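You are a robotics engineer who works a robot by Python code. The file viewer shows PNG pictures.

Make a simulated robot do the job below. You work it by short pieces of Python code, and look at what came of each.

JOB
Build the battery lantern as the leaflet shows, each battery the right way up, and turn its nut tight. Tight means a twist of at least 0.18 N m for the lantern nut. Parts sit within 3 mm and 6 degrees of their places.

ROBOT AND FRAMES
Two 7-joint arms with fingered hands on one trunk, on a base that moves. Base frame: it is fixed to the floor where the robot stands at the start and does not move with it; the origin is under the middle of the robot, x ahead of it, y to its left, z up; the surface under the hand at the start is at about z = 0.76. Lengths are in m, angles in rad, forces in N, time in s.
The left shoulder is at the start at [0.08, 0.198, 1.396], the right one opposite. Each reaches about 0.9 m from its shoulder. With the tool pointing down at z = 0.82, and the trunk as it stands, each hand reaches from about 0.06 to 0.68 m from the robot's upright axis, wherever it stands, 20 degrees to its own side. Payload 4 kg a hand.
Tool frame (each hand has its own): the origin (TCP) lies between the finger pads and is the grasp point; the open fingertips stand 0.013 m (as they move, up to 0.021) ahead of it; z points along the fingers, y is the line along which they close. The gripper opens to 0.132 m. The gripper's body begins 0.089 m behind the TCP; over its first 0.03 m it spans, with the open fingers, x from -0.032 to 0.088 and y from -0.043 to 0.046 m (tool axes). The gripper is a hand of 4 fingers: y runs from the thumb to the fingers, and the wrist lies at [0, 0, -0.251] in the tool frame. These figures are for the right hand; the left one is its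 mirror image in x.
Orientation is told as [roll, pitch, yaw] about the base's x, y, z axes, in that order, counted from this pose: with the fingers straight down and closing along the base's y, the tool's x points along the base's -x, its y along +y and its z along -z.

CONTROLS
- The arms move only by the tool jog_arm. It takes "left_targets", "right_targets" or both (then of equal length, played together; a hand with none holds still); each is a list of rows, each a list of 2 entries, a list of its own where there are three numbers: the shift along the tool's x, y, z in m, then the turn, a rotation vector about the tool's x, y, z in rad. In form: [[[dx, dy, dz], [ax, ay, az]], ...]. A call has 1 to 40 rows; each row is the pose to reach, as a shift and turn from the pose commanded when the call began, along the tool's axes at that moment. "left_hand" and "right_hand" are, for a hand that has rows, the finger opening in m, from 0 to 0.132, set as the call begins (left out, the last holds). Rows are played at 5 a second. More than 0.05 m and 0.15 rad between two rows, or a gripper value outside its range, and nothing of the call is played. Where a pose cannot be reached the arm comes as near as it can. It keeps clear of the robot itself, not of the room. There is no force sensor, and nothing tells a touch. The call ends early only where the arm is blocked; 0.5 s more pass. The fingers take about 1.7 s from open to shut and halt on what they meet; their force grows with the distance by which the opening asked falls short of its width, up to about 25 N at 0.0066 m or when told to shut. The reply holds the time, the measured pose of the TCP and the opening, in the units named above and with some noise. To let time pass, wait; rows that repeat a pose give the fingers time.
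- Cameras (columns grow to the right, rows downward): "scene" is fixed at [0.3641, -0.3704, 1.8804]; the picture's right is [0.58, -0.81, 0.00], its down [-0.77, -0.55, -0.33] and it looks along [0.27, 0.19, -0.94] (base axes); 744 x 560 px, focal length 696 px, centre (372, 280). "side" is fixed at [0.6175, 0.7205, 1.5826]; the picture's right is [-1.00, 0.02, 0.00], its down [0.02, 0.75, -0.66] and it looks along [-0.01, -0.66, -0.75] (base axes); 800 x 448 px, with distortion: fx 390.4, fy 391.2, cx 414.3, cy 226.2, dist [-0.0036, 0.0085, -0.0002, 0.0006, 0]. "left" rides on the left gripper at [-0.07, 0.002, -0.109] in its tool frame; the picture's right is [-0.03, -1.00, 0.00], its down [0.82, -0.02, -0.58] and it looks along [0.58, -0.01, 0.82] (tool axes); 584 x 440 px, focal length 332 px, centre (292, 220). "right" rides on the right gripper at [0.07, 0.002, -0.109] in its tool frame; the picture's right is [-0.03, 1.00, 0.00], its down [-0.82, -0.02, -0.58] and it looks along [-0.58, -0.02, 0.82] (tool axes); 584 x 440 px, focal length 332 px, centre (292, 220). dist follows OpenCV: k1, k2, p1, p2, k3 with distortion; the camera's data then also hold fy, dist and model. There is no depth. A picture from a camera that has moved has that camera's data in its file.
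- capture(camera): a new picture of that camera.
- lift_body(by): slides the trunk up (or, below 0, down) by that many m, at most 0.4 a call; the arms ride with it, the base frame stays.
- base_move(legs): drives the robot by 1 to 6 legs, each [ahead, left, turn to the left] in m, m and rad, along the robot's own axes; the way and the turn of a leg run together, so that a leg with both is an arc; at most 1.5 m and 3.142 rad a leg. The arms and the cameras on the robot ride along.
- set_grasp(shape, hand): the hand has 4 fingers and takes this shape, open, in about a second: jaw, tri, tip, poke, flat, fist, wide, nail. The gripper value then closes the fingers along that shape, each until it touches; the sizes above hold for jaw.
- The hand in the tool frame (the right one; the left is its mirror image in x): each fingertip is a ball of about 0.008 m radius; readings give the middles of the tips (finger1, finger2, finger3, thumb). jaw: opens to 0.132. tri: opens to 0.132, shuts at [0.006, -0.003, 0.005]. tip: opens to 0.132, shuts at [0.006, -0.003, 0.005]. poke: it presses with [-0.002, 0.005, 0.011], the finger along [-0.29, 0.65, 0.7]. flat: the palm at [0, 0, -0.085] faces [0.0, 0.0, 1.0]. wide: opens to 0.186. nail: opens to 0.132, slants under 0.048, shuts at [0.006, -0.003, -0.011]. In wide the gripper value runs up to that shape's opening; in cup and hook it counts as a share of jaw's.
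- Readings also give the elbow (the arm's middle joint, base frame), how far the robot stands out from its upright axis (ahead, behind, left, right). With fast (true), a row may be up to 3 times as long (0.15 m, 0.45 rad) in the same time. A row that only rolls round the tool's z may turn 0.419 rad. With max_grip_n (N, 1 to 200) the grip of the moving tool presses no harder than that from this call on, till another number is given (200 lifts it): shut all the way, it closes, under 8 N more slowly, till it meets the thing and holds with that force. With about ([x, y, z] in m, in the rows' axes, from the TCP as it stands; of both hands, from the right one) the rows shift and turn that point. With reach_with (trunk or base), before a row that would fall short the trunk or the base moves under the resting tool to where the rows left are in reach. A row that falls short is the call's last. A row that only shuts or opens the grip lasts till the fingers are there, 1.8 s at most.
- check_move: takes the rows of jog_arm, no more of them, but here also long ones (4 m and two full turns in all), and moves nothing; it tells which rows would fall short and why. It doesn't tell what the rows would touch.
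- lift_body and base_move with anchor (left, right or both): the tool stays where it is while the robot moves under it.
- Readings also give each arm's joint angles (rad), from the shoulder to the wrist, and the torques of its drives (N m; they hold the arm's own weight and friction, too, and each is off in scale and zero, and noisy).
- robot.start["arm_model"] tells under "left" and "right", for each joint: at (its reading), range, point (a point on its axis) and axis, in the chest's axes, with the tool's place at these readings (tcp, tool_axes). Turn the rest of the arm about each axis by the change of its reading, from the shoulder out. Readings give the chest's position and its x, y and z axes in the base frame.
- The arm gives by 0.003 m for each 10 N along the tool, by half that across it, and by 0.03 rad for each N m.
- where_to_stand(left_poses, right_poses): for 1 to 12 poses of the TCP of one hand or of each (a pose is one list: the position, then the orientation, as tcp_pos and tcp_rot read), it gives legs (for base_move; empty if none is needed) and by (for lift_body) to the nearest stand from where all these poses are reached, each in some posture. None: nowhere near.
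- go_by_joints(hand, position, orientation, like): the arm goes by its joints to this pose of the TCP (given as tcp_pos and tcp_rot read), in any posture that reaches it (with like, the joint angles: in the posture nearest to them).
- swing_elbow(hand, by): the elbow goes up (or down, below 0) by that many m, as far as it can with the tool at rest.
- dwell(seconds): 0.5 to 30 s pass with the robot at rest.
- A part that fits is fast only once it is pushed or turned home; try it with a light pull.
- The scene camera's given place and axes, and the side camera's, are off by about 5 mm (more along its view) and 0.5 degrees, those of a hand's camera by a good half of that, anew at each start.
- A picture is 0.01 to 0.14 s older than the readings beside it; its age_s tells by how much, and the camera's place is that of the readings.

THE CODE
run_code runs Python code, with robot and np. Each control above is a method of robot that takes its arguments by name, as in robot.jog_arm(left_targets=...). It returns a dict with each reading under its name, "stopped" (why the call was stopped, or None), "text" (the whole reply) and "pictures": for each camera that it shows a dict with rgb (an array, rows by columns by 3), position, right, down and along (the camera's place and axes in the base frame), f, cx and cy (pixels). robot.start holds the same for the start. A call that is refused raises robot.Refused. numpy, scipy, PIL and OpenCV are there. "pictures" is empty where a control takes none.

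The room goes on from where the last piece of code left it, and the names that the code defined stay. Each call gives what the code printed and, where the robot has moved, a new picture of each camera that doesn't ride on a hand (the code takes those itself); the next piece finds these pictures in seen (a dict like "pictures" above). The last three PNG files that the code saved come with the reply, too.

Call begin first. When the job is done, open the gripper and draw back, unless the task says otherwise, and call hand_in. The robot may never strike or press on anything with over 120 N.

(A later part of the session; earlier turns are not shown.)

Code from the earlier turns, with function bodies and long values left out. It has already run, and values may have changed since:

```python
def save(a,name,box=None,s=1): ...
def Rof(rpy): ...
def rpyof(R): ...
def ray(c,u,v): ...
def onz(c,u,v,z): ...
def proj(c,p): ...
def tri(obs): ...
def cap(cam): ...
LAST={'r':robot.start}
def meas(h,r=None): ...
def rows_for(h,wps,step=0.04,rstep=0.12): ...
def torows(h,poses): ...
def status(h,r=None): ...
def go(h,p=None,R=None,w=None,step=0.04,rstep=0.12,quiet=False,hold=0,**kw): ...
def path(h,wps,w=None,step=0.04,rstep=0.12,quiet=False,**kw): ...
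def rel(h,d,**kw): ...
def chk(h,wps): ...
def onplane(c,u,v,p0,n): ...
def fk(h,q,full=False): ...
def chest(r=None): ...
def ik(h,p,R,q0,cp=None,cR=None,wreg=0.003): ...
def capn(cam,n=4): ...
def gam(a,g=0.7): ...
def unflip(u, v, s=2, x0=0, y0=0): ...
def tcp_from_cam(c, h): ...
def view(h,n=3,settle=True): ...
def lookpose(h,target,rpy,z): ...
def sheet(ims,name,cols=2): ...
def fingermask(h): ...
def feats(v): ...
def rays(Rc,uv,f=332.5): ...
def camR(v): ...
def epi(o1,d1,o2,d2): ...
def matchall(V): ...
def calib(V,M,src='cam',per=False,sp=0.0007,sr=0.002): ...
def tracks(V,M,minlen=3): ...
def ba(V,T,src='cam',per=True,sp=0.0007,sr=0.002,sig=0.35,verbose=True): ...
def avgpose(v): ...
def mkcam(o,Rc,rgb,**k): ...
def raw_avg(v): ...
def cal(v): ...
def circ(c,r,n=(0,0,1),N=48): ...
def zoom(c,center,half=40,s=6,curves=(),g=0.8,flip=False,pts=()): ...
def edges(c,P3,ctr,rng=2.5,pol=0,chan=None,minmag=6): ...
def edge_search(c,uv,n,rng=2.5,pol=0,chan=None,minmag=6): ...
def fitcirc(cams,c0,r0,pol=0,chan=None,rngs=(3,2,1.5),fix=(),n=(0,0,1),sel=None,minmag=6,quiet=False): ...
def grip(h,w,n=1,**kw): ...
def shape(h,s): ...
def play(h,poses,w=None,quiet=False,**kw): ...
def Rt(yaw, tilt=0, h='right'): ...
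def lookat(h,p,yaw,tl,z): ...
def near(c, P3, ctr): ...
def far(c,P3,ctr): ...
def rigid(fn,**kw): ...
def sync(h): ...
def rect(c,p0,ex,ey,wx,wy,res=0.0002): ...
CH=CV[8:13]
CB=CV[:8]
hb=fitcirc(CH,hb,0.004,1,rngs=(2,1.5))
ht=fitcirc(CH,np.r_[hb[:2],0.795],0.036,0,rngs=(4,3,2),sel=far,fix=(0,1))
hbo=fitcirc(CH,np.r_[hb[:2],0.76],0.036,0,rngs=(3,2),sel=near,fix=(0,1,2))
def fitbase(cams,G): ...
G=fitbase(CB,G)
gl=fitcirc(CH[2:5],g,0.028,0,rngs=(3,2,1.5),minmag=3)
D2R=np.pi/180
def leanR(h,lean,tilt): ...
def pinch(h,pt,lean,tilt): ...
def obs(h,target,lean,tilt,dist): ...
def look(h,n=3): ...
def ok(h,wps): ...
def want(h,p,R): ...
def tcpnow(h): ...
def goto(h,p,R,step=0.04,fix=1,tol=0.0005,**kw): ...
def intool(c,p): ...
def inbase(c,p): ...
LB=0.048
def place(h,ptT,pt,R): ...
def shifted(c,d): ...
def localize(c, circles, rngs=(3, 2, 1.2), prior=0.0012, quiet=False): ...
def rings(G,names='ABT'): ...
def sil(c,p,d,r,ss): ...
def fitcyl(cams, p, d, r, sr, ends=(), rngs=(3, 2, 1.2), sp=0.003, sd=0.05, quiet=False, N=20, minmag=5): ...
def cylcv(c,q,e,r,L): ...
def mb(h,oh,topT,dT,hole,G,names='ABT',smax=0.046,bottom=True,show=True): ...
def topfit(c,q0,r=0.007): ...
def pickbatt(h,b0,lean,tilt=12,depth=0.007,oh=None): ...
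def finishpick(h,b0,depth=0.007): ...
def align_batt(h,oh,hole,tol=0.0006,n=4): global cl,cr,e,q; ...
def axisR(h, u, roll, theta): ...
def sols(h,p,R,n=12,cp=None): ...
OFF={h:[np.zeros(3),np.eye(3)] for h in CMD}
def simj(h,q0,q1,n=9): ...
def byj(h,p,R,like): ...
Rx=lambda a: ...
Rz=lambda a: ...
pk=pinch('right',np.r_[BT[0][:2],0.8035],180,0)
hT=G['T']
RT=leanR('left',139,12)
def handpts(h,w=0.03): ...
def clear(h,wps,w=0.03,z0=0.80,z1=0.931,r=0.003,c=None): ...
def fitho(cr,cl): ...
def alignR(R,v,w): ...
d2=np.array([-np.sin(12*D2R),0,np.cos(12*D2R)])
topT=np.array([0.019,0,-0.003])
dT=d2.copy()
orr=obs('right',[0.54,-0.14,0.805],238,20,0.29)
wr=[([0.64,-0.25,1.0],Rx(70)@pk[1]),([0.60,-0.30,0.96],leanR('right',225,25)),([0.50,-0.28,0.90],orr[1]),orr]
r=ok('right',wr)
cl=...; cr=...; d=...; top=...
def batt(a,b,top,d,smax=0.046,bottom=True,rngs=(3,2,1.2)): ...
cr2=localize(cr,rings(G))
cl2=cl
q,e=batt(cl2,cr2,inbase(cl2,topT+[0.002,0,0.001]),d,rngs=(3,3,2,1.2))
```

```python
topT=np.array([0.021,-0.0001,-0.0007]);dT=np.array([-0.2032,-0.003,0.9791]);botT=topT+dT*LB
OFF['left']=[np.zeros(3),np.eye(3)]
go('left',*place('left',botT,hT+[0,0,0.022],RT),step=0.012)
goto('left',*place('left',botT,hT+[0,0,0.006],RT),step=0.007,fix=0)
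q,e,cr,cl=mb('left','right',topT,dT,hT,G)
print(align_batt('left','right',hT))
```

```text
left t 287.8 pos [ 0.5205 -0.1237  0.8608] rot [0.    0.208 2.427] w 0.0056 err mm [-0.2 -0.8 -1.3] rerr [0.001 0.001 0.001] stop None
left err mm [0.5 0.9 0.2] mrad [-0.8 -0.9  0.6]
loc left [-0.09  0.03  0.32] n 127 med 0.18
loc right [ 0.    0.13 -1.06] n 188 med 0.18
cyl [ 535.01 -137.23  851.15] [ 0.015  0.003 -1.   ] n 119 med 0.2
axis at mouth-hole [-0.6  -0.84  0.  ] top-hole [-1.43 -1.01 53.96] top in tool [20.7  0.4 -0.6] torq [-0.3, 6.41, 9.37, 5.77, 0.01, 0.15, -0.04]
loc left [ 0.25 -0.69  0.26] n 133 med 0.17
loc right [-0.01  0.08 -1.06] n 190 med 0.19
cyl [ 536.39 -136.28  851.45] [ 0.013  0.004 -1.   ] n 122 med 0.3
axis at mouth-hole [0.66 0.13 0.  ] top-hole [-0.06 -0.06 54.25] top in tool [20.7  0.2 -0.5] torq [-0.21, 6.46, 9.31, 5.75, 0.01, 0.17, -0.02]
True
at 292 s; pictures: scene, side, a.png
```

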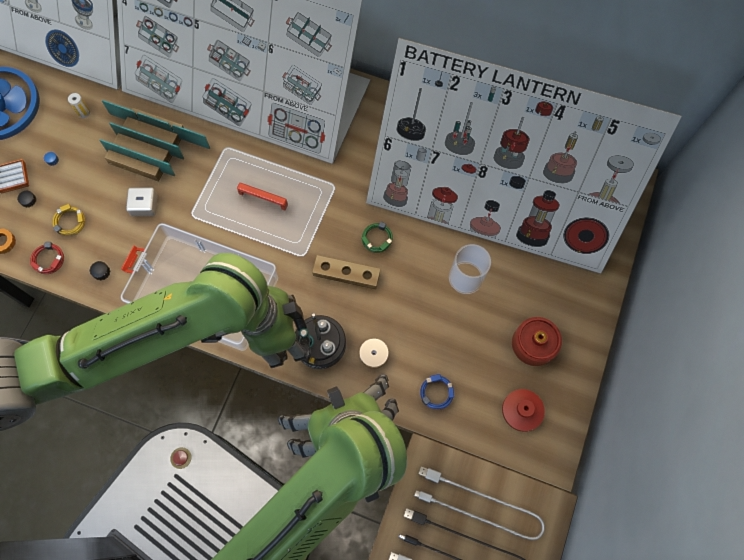

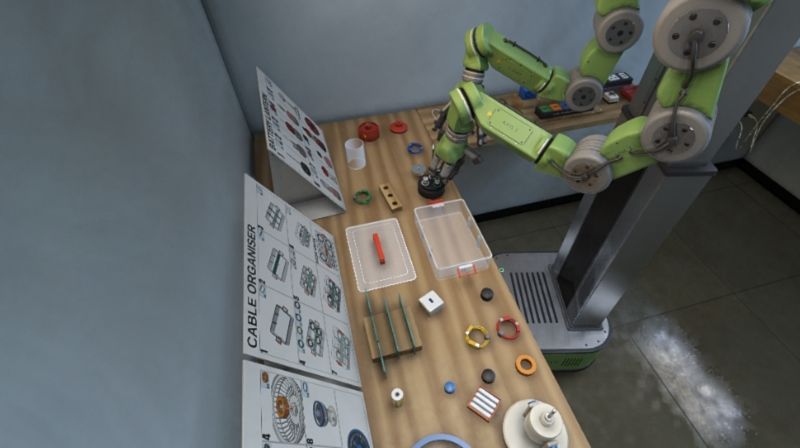

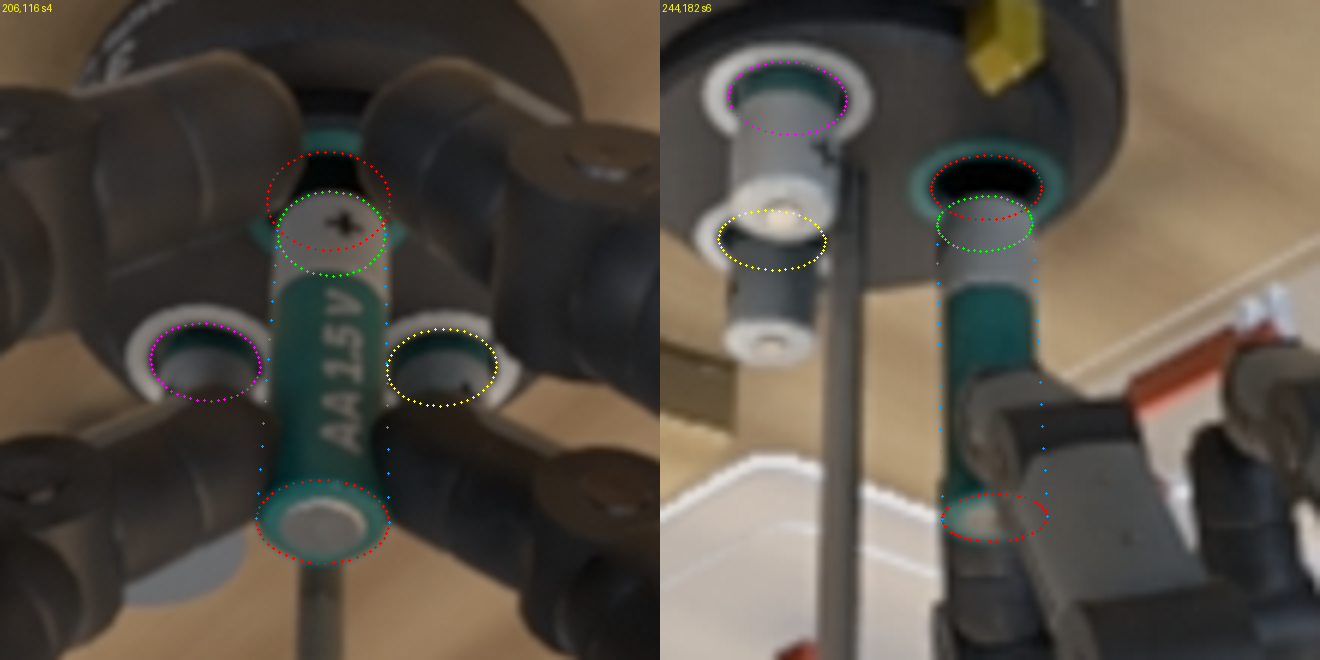

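```python
print('latch',tri([(CB[0],372,137),(CB[4],366,189),(CB[6],312,599-440)]),tri([(CB[0],378,174),(CB[4],362,233),(CB[6],342,625-440)]))
rel('left',[-0.0002,0,-0.013],step=0.002)
q,e,cr,cl=mb('left','right',topT,dT,hT,G,smax=0.038,bottom=False);print(proj(cr,q))
if proj(cr,q)[1]<249:
    rel('left',[0,0,-0.016],step=0.002)
    q,e,cr,cl=mb('left','right',topT,dT,hT,G,smax=0.024,bottom=False);print(proj(cr,q))
```

```text
latch (array([ 0.5229, -0.0707,  0.7974]), [0.0004, 0.0007, 0.0003]) (array([ 0.5643, -0.0605,  0.8002]), [0.0016, 0.002, 0.0008])
left t 293.4 pos [ 0.5206 -0.1223  0.8328] rot [0.002 0.208 2.427] w 0.0056 err mm [-0.5 -0.1 -0.3] rerr [-0.001  0.002  0.001] stop None
loc left [0.06 0.66 0.27] n 49 med 0.25
loc right [-0.33 -0.25 -0.63] n 171 med 0.2
cyl [ 536.1  -135.52  837.67] [ 0.001 -0.001 -1.   ] n 88 med 0.25
axis at mouth-hole [-0.3   0.66  0.  ] top-hole [-0.35  0.7  40.47] top in tool [21.   0.1 -0.3] torq [-0.22, 6.36, 9.23, 5.77, 0.0, 0.14, -0.04]
[286.8371 246.9314]
left t 296.4 pos [ 0.5209 -0.1221  0.8161] rot [0.    0.208 2.427] w 0.0056 err mm [-0.2  0.1 -1. ] rerr [0.001 0.001 0.001] stop None
loc left [ 1.31 -1.81 -1.35] n 29 med 0.21
loc right [-0.13 -0.05 -0.88] n 169 med 0.18
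cyl [ 537.11 -137.94  819.21] [-0.001  0.01  -1.   ] n 63 med 0.18
axis at mouth-hole [ 0.64 -1.5   0.  ] top-hole [ 0.66 -1.72 22.02] top in tool [20.9  0.2 -0.7] torq [-0.29, 6.43, 9.14, 5.85, 0.03, 0.15, -0.04]
[286.7326 247.4854]
at 297 s; pictures: scene, side, a.png
```

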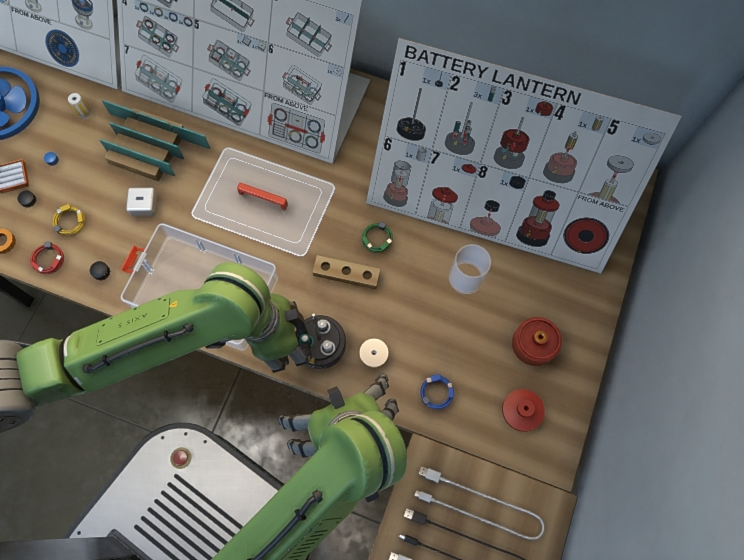

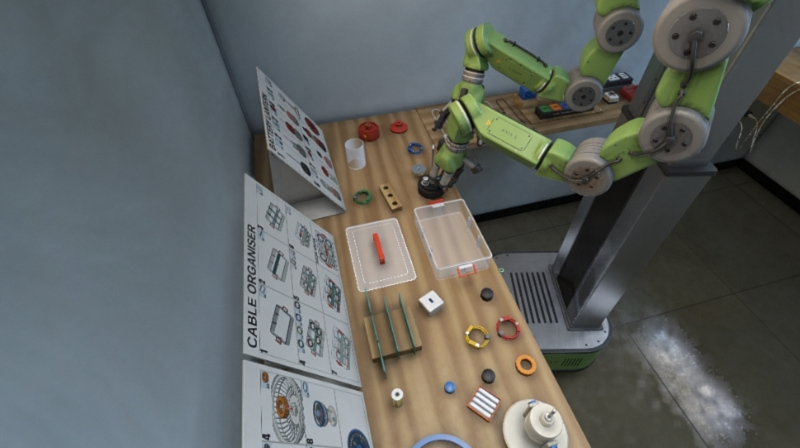

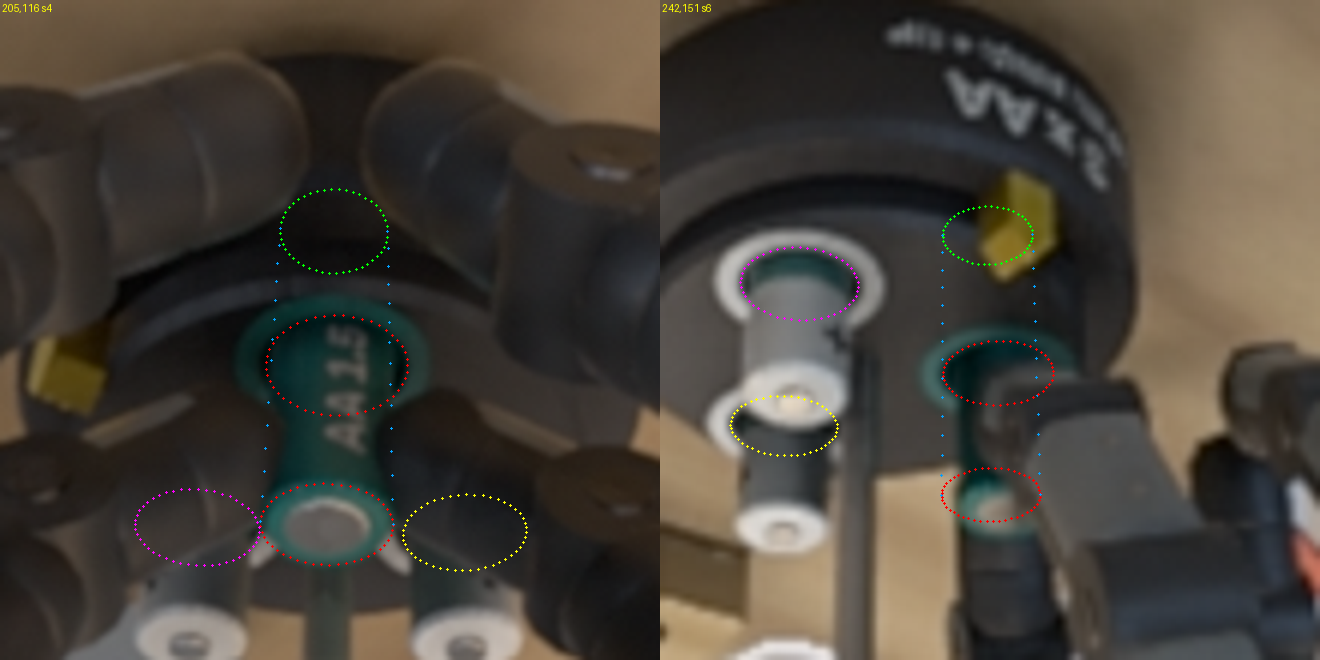

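```python
rel('left',[0,0,-0.0045],step=0.0011)
grip('left',0.022,3)
rel('left',[0,0,0.02],step=0.005)
outT=np.array([np.cos(139*D2R),np.sin(139*D2R),0])
rel('left',outT*0.012+[0,0,0.02],step=0.012)
cl=localize(look('left'),rings(G));cr=localize(look('right'),rings(G))
tT=fitcirc([cl,cr],hT+[0,0,0.0195],0.0045,-1,chan=(1,0,0),rngs=(3,2,1.2));print((tT[:3]-hT)*1000)
sheet([zoom(c,tT[:3],hf,s,[circ(tT[:3],tT[3])]) for c,hf,s in((cl,82.5,4),(cr,55,6))],'a.png')
```

```text
left t 298.9 pos [ 0.5215 -0.1215  0.8116] rot [0.    0.208 2.427] w 0.0056 err mm [ 0.4  0.7 -1. ] rerr [0.001 0.001 0.001] stop None
left w 0.0217 [[-0.0181, 0.0186, 0.0051], [0.018, 0.0126, 0.0035], [0.0175, -0.0123, 0.0014], [-0.0179, -0.0194, 0.0052]]
left t 301.7 pos [ 0.5211 -0.1208  0.8316] rot [0.    0.209 2.427] w 0.0216 err mm [ 0.   1.4 -1. ] rerr [0.    0.    0.001] stop None
left t 302.8 pos [ 0.5127 -0.1137  0.8542] rot [0.    0.209 2.427] w 0.0225 err mm [0.7 0.6 1.6] rerr [0.    0.    0.001] stop None
loc left [-1.18  0.05  0.41] n 180 med 0.22
loc right [ 0.22  0.25 -1.34] n 191 med 0.2
circle [ 536.84 -136.53  816.76    4.68] n 96 med 0.14
[ 0.389  -0.3094 19.5648]
at 304 s; pictures: scene, side, a.png
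```

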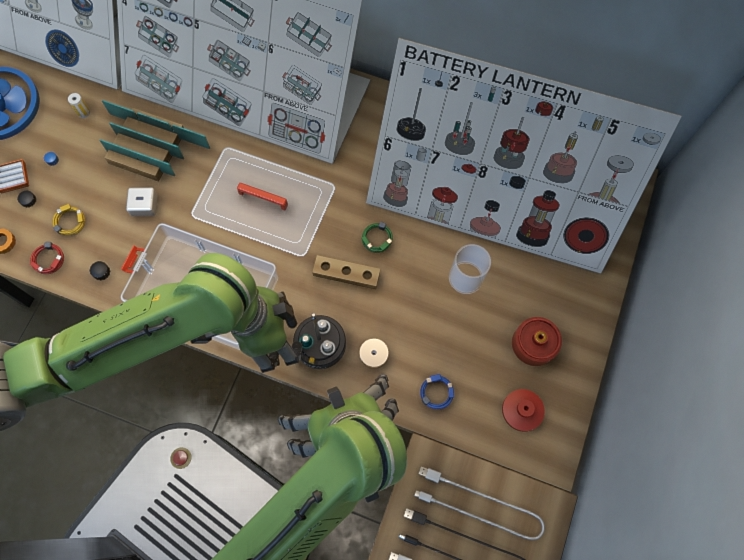

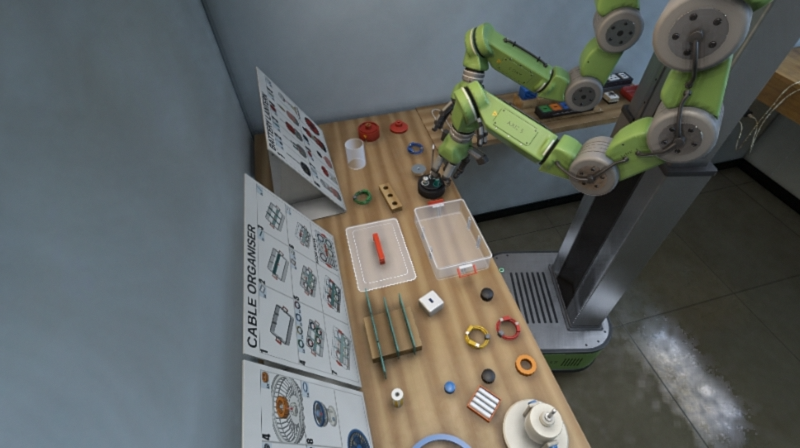

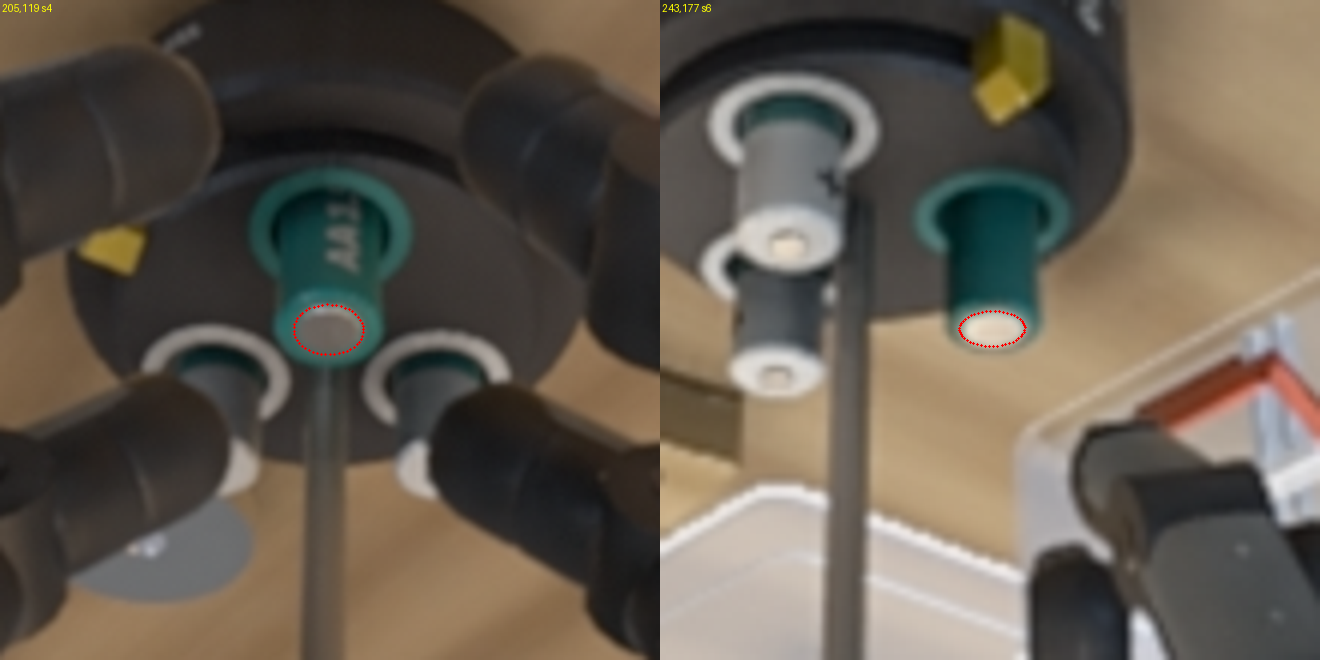

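```python
rel('left',outT*0.06+[0,0,0.03],quiet=True)
def oncyl(c,u,v,ce,r):
    o,d=ray(c,u,v);a=d[:2]@d[:2];m=o[:2]-ce[:2];b=m@d[:2];t=(-b-np.sqrt(b*b-a*(m@m-r*r)))/a;p=o+t*d
    return np.degrees(np.arctan2(p[1]-ce[1],p[0]-ce[0])),p[2]
for uv in[(1469-1100,149),(1451-1100,180),(1492-1100,193),(1445-1100,97),(1479-1100,110),(1470-1100,140)]:
    print(oncyl(CH[2],265+uv[0]/5,180+uv[1]/5,hb,0.0372))
KEY=np.degrees(np.arctan2(*(G['c']-G['B'])[1::-1]))%360;print('key dir',KEY)
PO={'right':np.array([0.018,0,0.005]),'left':np.array([-0.018,0,0.005])}
ctr=G['c'].copy()
def outer(h,pt,lean,tilt):
    R=leanR(h,lean,tilt);return np.array(pt,float)-R@PO[h],R
for lean in(200,220,240):
  for tilt in(40,45):
    ws=[outer('right',[0.56,-0.26,0.90],lean,tilt),outer('right',[0.58,-0.26,0.96],lean,tilt),outer('right',np.r_[ctr[:2],0.96],lean,tilt),outer('right',np.r_[ctr[:2],0.88],lean,tilt),outer('right',np.r_[ctr[:2],0.809],lean,tilt)]
    print(lean,tilt,ok('right',ws),clear('right',ws,0.074))
```

```text
(np.float64(74.32410537688759), np.float64(0.7748385323219898))
(np.float64(83.13600545030278), np.float64(0.7860269759508567))
(np.float64(66.210784757764), np.float64(0.7850268899044466))
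(np.float64(81.76102078028649), np.float64(0.7610823070524921))
(np.float64(67.18792620716111), np.float64(0.7606155426247897))
(np.float64(73.37841934917675), np.float64(0.7718761559071242))
key dir 198.91539567180192
200 40 True [42, 45, 21, 34, 14]
200 45 True [44, 45, 21, 34, 23]
220 40 True [47, 47, 25, 34, 14]
220 45 True [48, 49, 25, 34, 23]
240 40 True [55, 54, 33, 34, 14]
240 45 True [57, 57, 33, 34, 23]
at 305 s; pictures: scene, side
```

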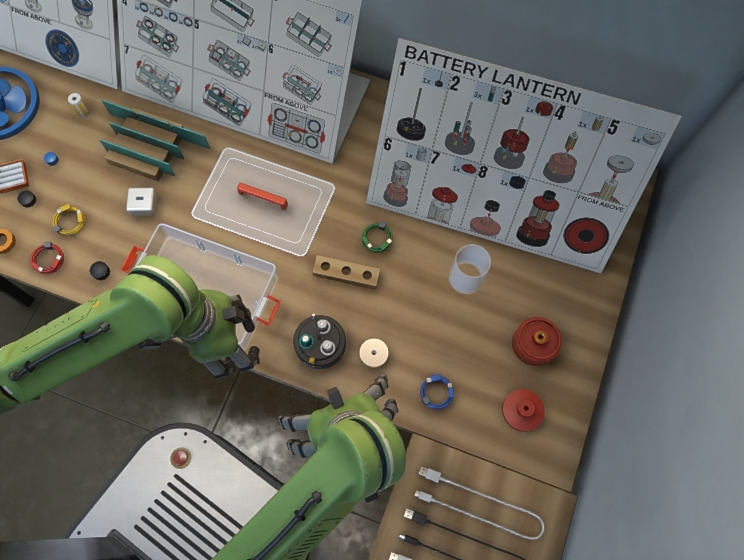

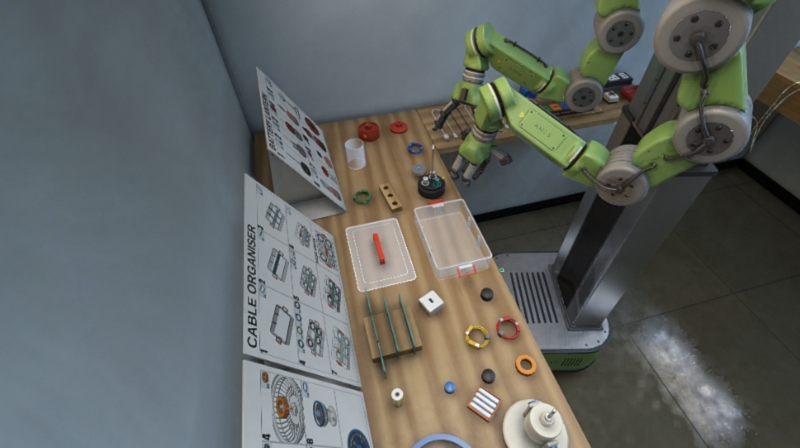

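```python
ol=obs('left',[ctr[0],ctr[1],0.855],145,25,0.31);print(ol[0])
wl=[(ol[0],ol[1])];print(ok('left',wl),clear('left',wl,0.132))
L1=125.;TH=43
hp=outer('right',np.r_[hb[:2],0.780],L1,TH)
wr=[([0.52,-0.33,0.92],leanR('right',215,20)),([0.66,-0.38,0.92],leanR('right',160,30)),(hp[0]+[0,0,0.10],hp[1]),(hp[0]+[0,0,0.045],hp[1])]
r=ok('right',wr+[hp]);print(r,clear('right',wr,0.1),clear('right',wr+[hp],0.1,0.76,0.84,0.03,gl[:3]))
if r is True:
    go('left',*ol,w=0.132)
    path('right',wr,w=0.096)
    cr=look('right');cl=look('left')
    sheet([zoom(cr,(292,220),220,1.5,[circ(x[:3],x[3]) for x in(hb,ht,hbo)]),zoom(cl,(292,220),220,1.5)],'a.png')
```

```text
[ 0.4195 -0.0603  0.94  ]
True [113]
True [114, 116, 152, 153] [215, 106, 73, 53, 42]
left t 305.8 pos [ 0.4178 -0.0601  0.9406] rot [0.    0.435 2.526] w 0.1032 err mm [-1.7  0.2  0.6] rerr [ 0.001  0.001 -0.005] stop None
right t 310.6 pos [ 0.7629 -0.4415  0.8403] rot [-0.002 -0.751 -0.952] w 0.095 err mm [-0.9  0.9 -0.6] rerr [-0.001  0.001  0.007] stop None
at 312 s; pictures: scene, side, a.png
```

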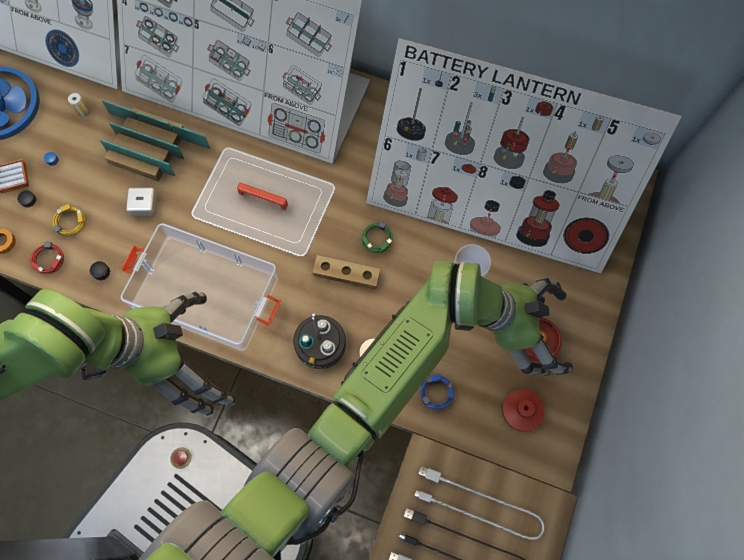

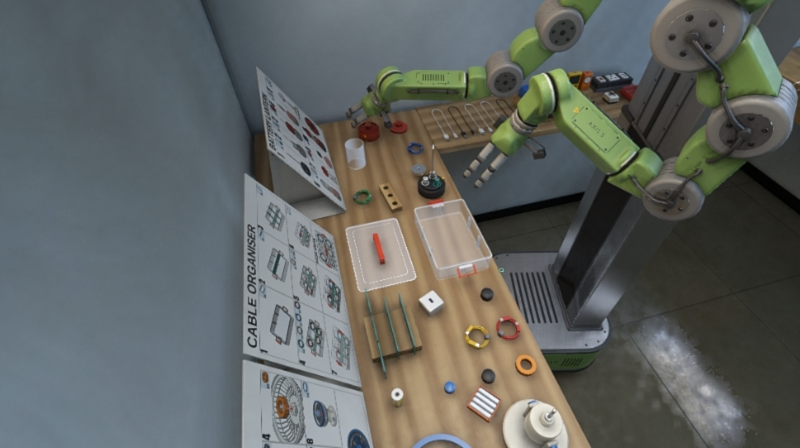

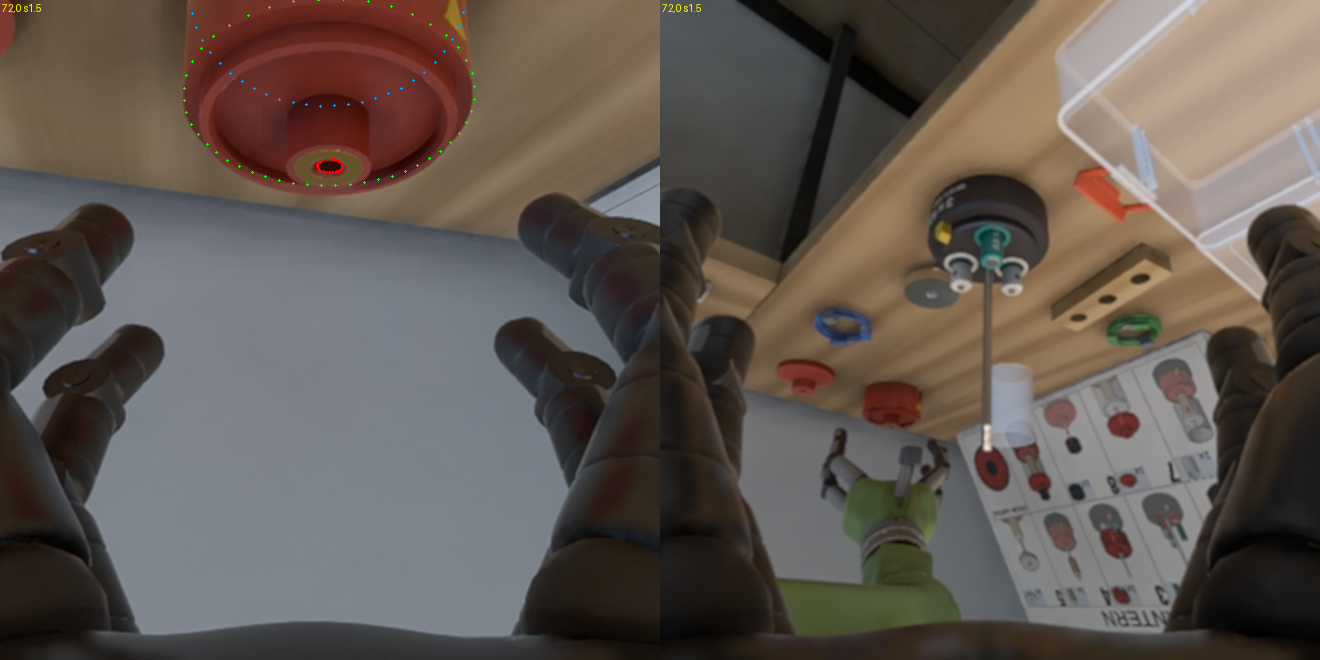

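```python
cHov=cr
goto('right',hp[0]+[0,0,0.02],hp[1],step=0.012,fix=1)
goto('right',*hp,step=0.007,fix=1)
cr=look('right');print(LAST['r']['right_fingertips'])
cams=CH+[cHov]
bs=fitcirc(cams,hb[:3],0.011,0,rngs=(2,1.5),minmag=3)
rim=fitcirc(cams,np.r_[hb[:2],0.795],0.033,0,rngs=(2,1.5),minmag=3,fix=(0,1))
tips=[inbase(cr,t) for t in LAST['r']['right_fingertips']]
save(zoom(cr,(292,180),180,3,[circ(x[:3],x[3],N=90) for x in(hb,ht,hbo,bs,rim)]+[np.array(tips)]),'a.png')
print(intool(cr,np.r_[hb[:2],0.78]))
```

```text
right err mm [ 1.4 -1.   0.8] mrad [-0.8 -1.9 -4.2]
right err mm [-0.8  0.8 -0.7] mrad [ 1.1 -3.1  3.4]
right err mm [ 0.1  2.5 -0.3] mrad [ 0.5 -3.6  4.8]
right err mm [0.3 0.3 0.1] mrad [ 0.  -3.7  4.5]
[[0.0184, 0.0565, 0.006], [-0.0183, 0.0565, 0.0056], [-0.0177, -0.0566, 0.0064], [0.0178, -0.0561, 0.0054]]
circle [ 758.08 -434.65  805.19   10.93] n 228 med 0.17
circle [ 758.18 -434.43  795.98   32.88] n 191 med 0.21
[0.0179 0.0004 0.0049]
at 317 s; pictures: scene, side, a.png
```

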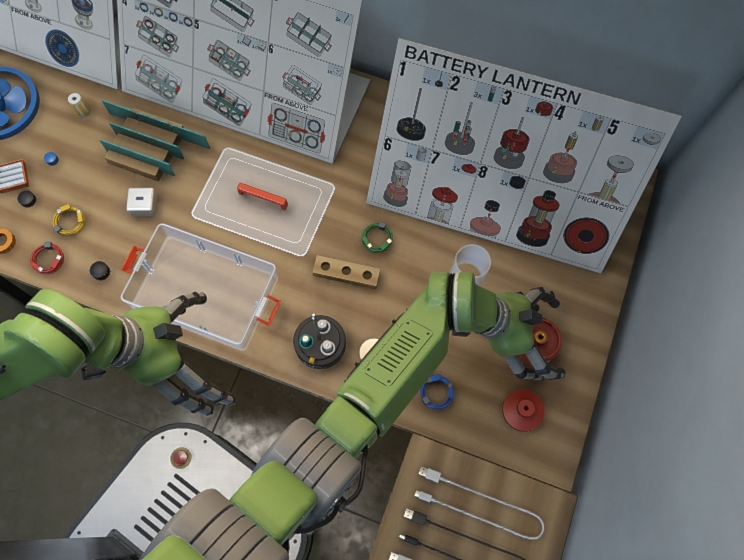

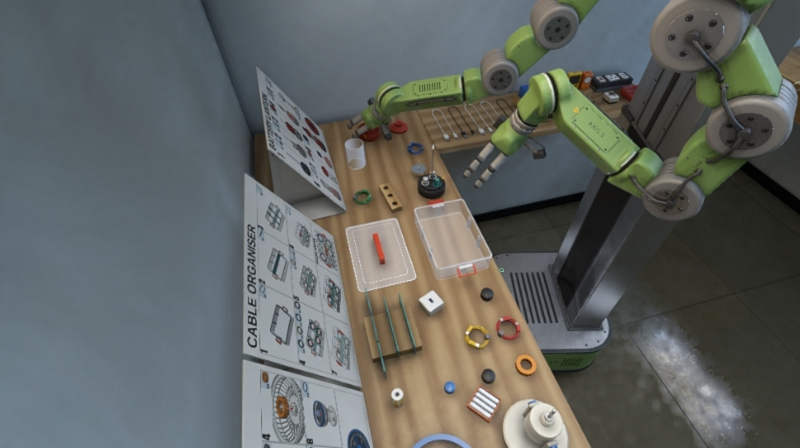

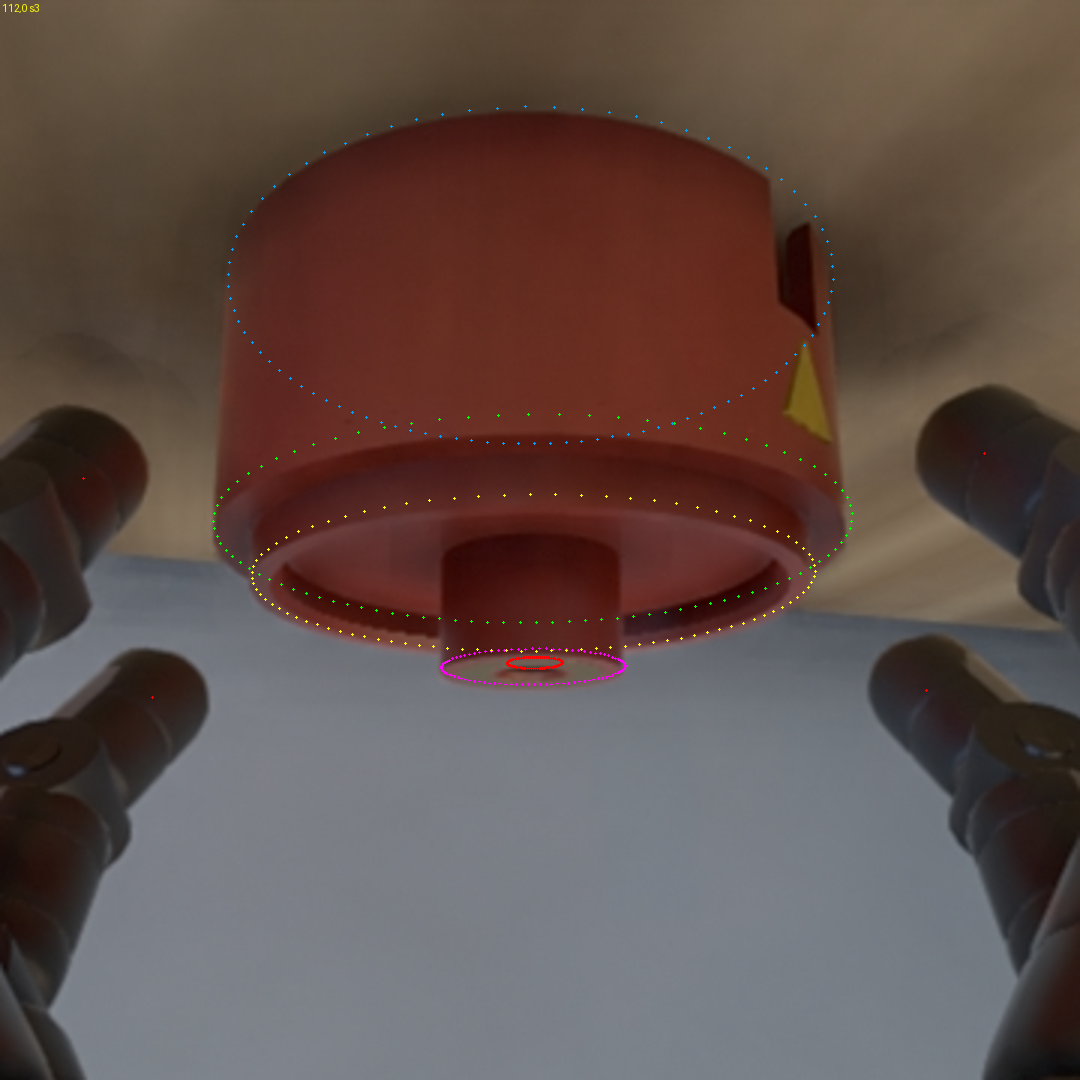

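```python
rel('right',[0,0,0.0015],quiet=True)
grip('right',0.079,2,max_grip_n=20);grip('right',0.066,4)
c0=look('right');print(LAST['r']['right_fingertips'])
rel('right',[0,0,0.012],step=0.003,quiet=True);rel('right',[0,0,0.02],step=0.007)
cr=look('right');print(LAST['r']['right_fingertips'])
sheet([zoom(c,(292,170),150,2.2) for c in(c0,cr)],'a.png')
```

```text
right w 0.0788 [[0.0174, 0.0469, 0.0065], [-0.0183, 0.0476, 0.0059], [-0.0177, -0.0467, 0.0058], [0.0182, -0.0477, 0.006]]
right w 0.0687 [[0.0178, 0.0428, 0.0053], [-0.0182, 0.0394, 0.0052], [-0.0174, -0.0406, 0.0059], [0.0183, -0.0447, 0.0055]]
[[0.0178, 0.0428, 0.0053], [-0.0179, 0.0322, 0.0043], [-0.0176, -0.0332, 0.0048], [0.0176, -0.0438, 0.0049]]
right t 324.3 pos [ 0.7656 -0.4413  0.8294] rot [-0.004 -0.748 -0.961] w 0.0647 err mm [ 0.6 -0.1 -0.4] rerr [ 0.001  0.007 -0.004] stop None
[[0.0182, 0.0444, 0.0046], [-0.0178, 0.0378, 0.0049], [-0.0178, -0.0389, 0.0047], [0.0181, -0.0429, 0.005]]
at 325 s; pictures: scene, side, a.png
```

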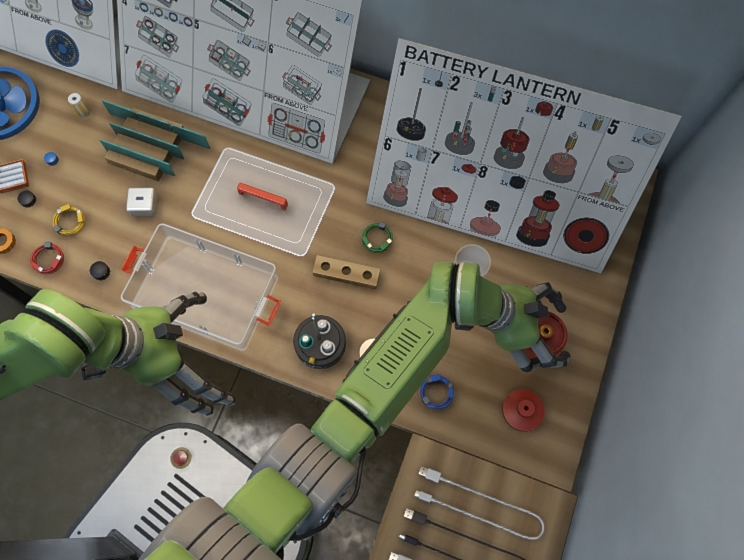

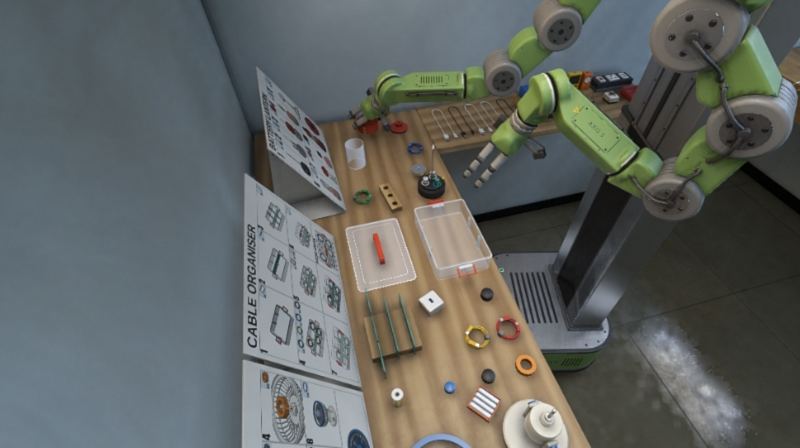

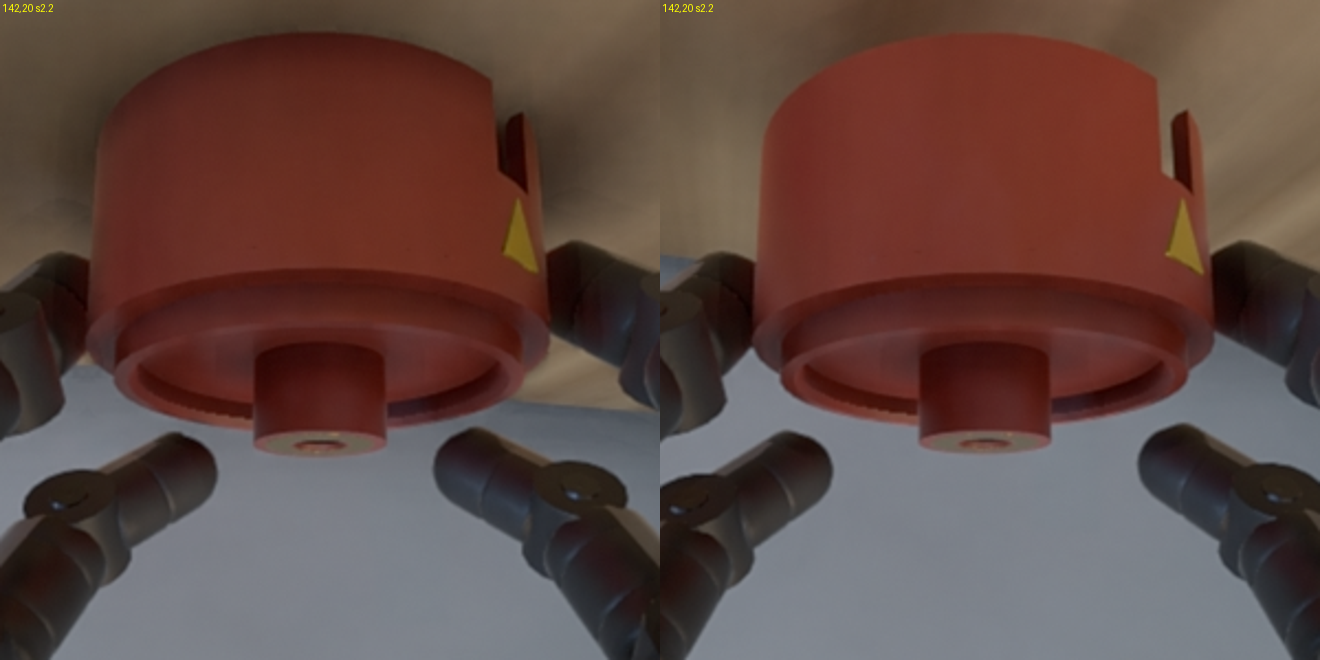

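```python
hT0=intool(c0,np.r_[hb[:2],0.76]);hD=c0['tcp'][1].T@np.array([0,0,1.]);print(hT0,hD)
L2=L1+(KEY-74.5);R2=leanR('right',L2,TH)
ws=[place('right',hT0,[0.74,-0.43,0.88],leanR('right',L1,TH)),place('right',hT0,[0.68,-0.36,0.92],leanR('right',185,TH)),place('right',hT0,[0.62,-0.26,0.945],R2),place('right',hT0,np.r_[ctr[:2],0.945],R2)]
r=ok('right',ws[:3]+ws[3:]+[place('right',hT0,np.r_[ctr[:2],0.787],R2)]);print(r,clear('right',ws+[place('right',hT0,np.r_[ctr[:2],0.787],R2)],0.07))
if r is True:
    path('right',ws,step=0.025,rstep=0.08)
    us=[]
    for i in range(6):
        cr=look('right',1);im=cr['rgb'];red=im[...,0]-im[...,1];row=red[70:100].mean(0);k=np.where(row>0.5*(row[250:330].mean()+row[:150].mean()))[0];us.append((k.min(),k.max(),LAST['r']['right_fingertips'][0][1],LAST['r']['right_fingertips'][3][1],LAST['r']['right_fingertips'][1][1]))
    print(us)
    cr=look('right');cl=look('left')
    def hcv(q,e): return [circ(q,.037,e,90),circ(q+e*.032,.037,e,90),circ(q+e*.045,.011,e,40),np.linspace(G['c'],np.r_[G['c'][:2],0.93],30)]
    sheet([zoom(c,(292,220),220,1.6,hcv(inbase(cr,hT0),cr['tcp'][1]@hD)) for c in(cr,cl)],'a.png')
```

```text
[0.031  0.0003 0.0203] [-0.6805 -0.0026 -0.7327]
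True [150, 154, 89, 34, 21]
right t 333.1 pos [ 0.554  -0.1437  0.9829] rot [-0.001 -0.749  1.209] w 0.0658 err mm [-1.3 -2.2  2. ] rerr [-0.002 -0.    -0.003] stop None
[(np.int64(190), np.int64(510), 0.0424, -0.0423, 0.0364), (np.int64(189), np.int64(511), 0.0424, -0.0431, 0.0355), (np.int64(189), np.int64(511), 0.043, -0.0431, 0.0366), (np.int64(189), np.int64(512), 0.0432, -0.0425, 0.0364), (np.int64(189), np.int64(508), 0.0432, -0.0434, 0.0364), (np.int64(190), np.int64(507), 0.0432, -0.0434, 0.0366)]
at 337 s; pictures: scene, side, a.png
```

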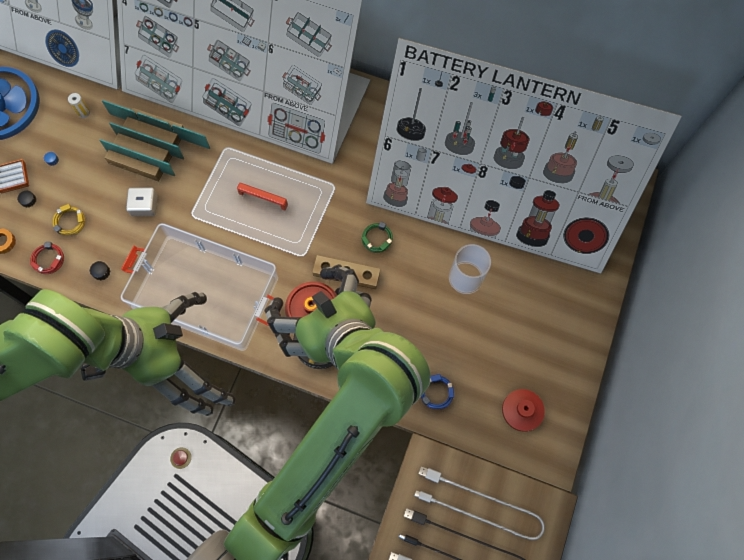

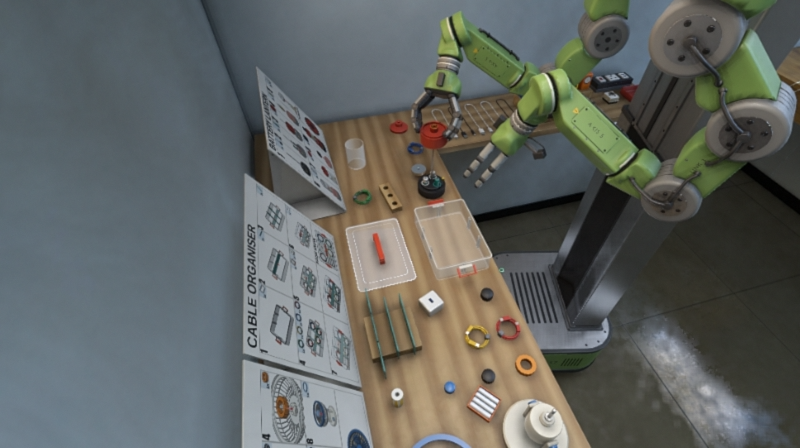

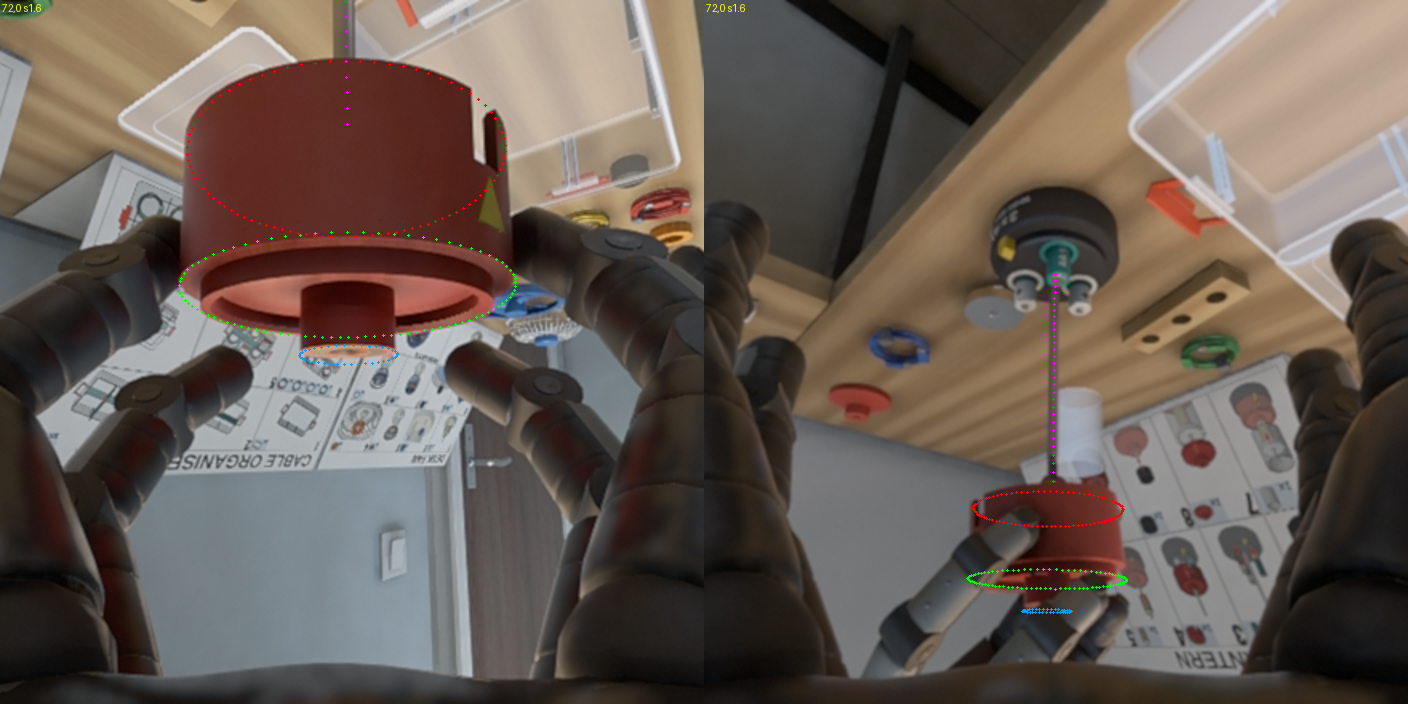

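```python
q=inbase(cr,hT0);e=cr['tcp'][1]@hD;print(q,e,cl['position'],cl['raw']['position'],cr['tcp'][0],LAST['r']['right_tcp_pos'])
tips=np.array([inbase(cr,t) for t in LAST['r']['right_fingertips']])
save(zoom(cl,q+e*0.015,80,7,hcv(q,e)+[tips],g=0.6),'a.png')
```

```text
[ 0.5514 -0.152   0.9449] [ 0.0024 -0.0024  1.    ] [0.3292 0.0015 1.0079] [0.3284 0.0004 1.0069] [ 0.5548 -0.1438  0.9809] [0.5544, -0.1442, 0.9827]
at 337 s; pictures: a.png
```

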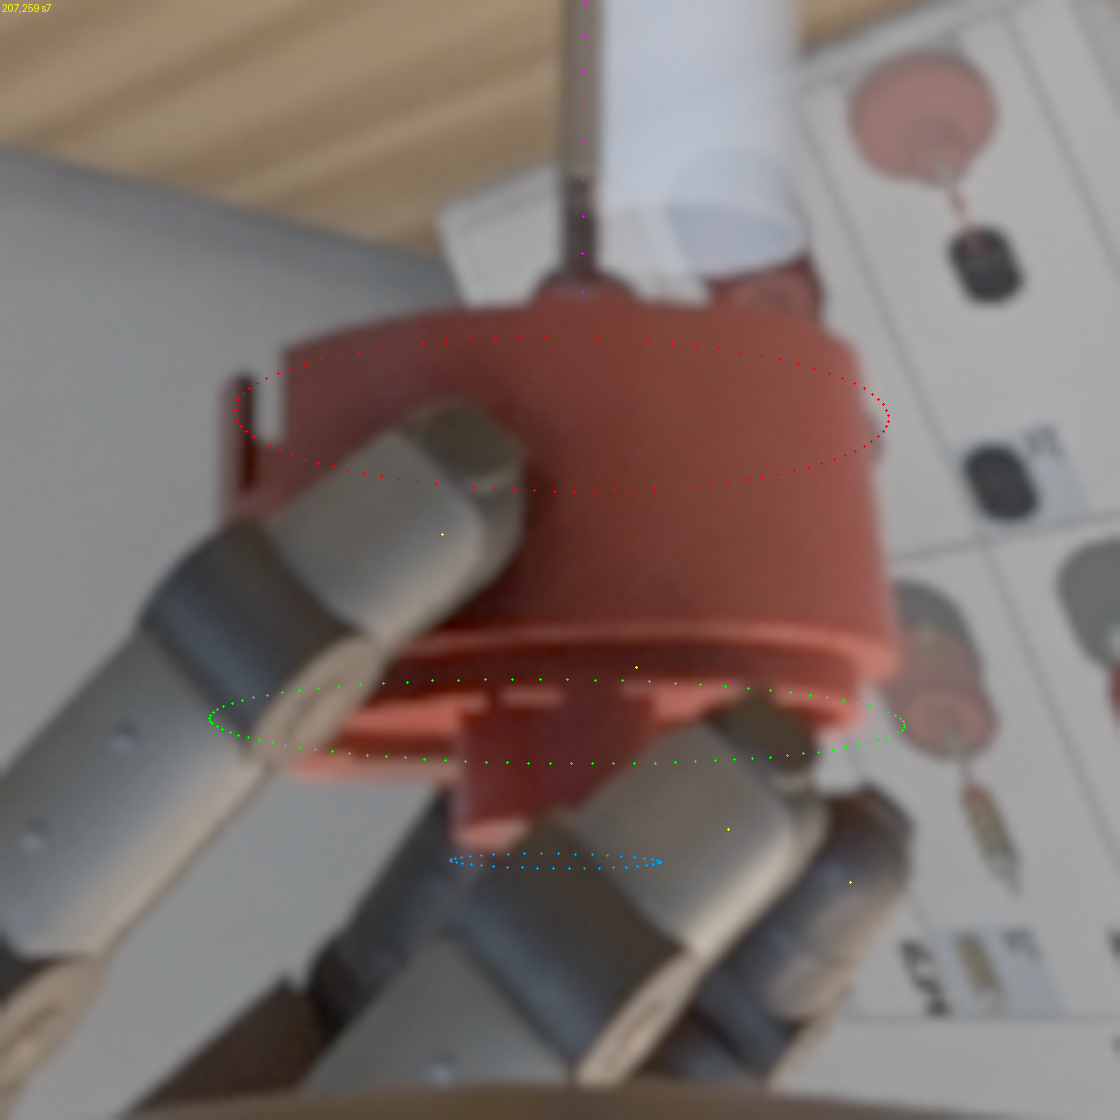

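```python
ims=[]
for i in range(2):
    cr=look('right',1);cl=look('left',1);q=inbase(cr,hT0);e=cr['tcp'][1]@hD
    tips=np.array([inbase(cr,t) for t in LAST['r']['right_fingertips']])
    ims+=[zoom(cr,(292,160),160,2,hcv(q,e)+[tips],g=0.6),zoom(cl,q+e*0.015,80,4,hcv(q,e)+[tips],g=0.6)]
    print(LAST['r']['right_fingertips'],LAST['r']['right_joint torques'])
sheet(ims,'a.png')
```

```text
[[0.0179, 0.0432, 0.005], [-0.0186, 0.0365, 0.0051], [-0.0177, -0.0378, 0.0049], [0.0182, -0.0431, 0.0063]] [1.56, 5.32, 7.45, 9.01, 0.81, 1.02, -0.09]
[[0.0184, 0.0438, 0.0057], [-0.0172, 0.0369, 0.0046], [-0.0185, -0.0384, 0.0055], [0.0178, -0.0425, 0.0051]] [1.3, 5.15, 7.44, 8.41, 0.8, 0.98, -0.12]
at 339 s; pictures: scene, side, a.png
```

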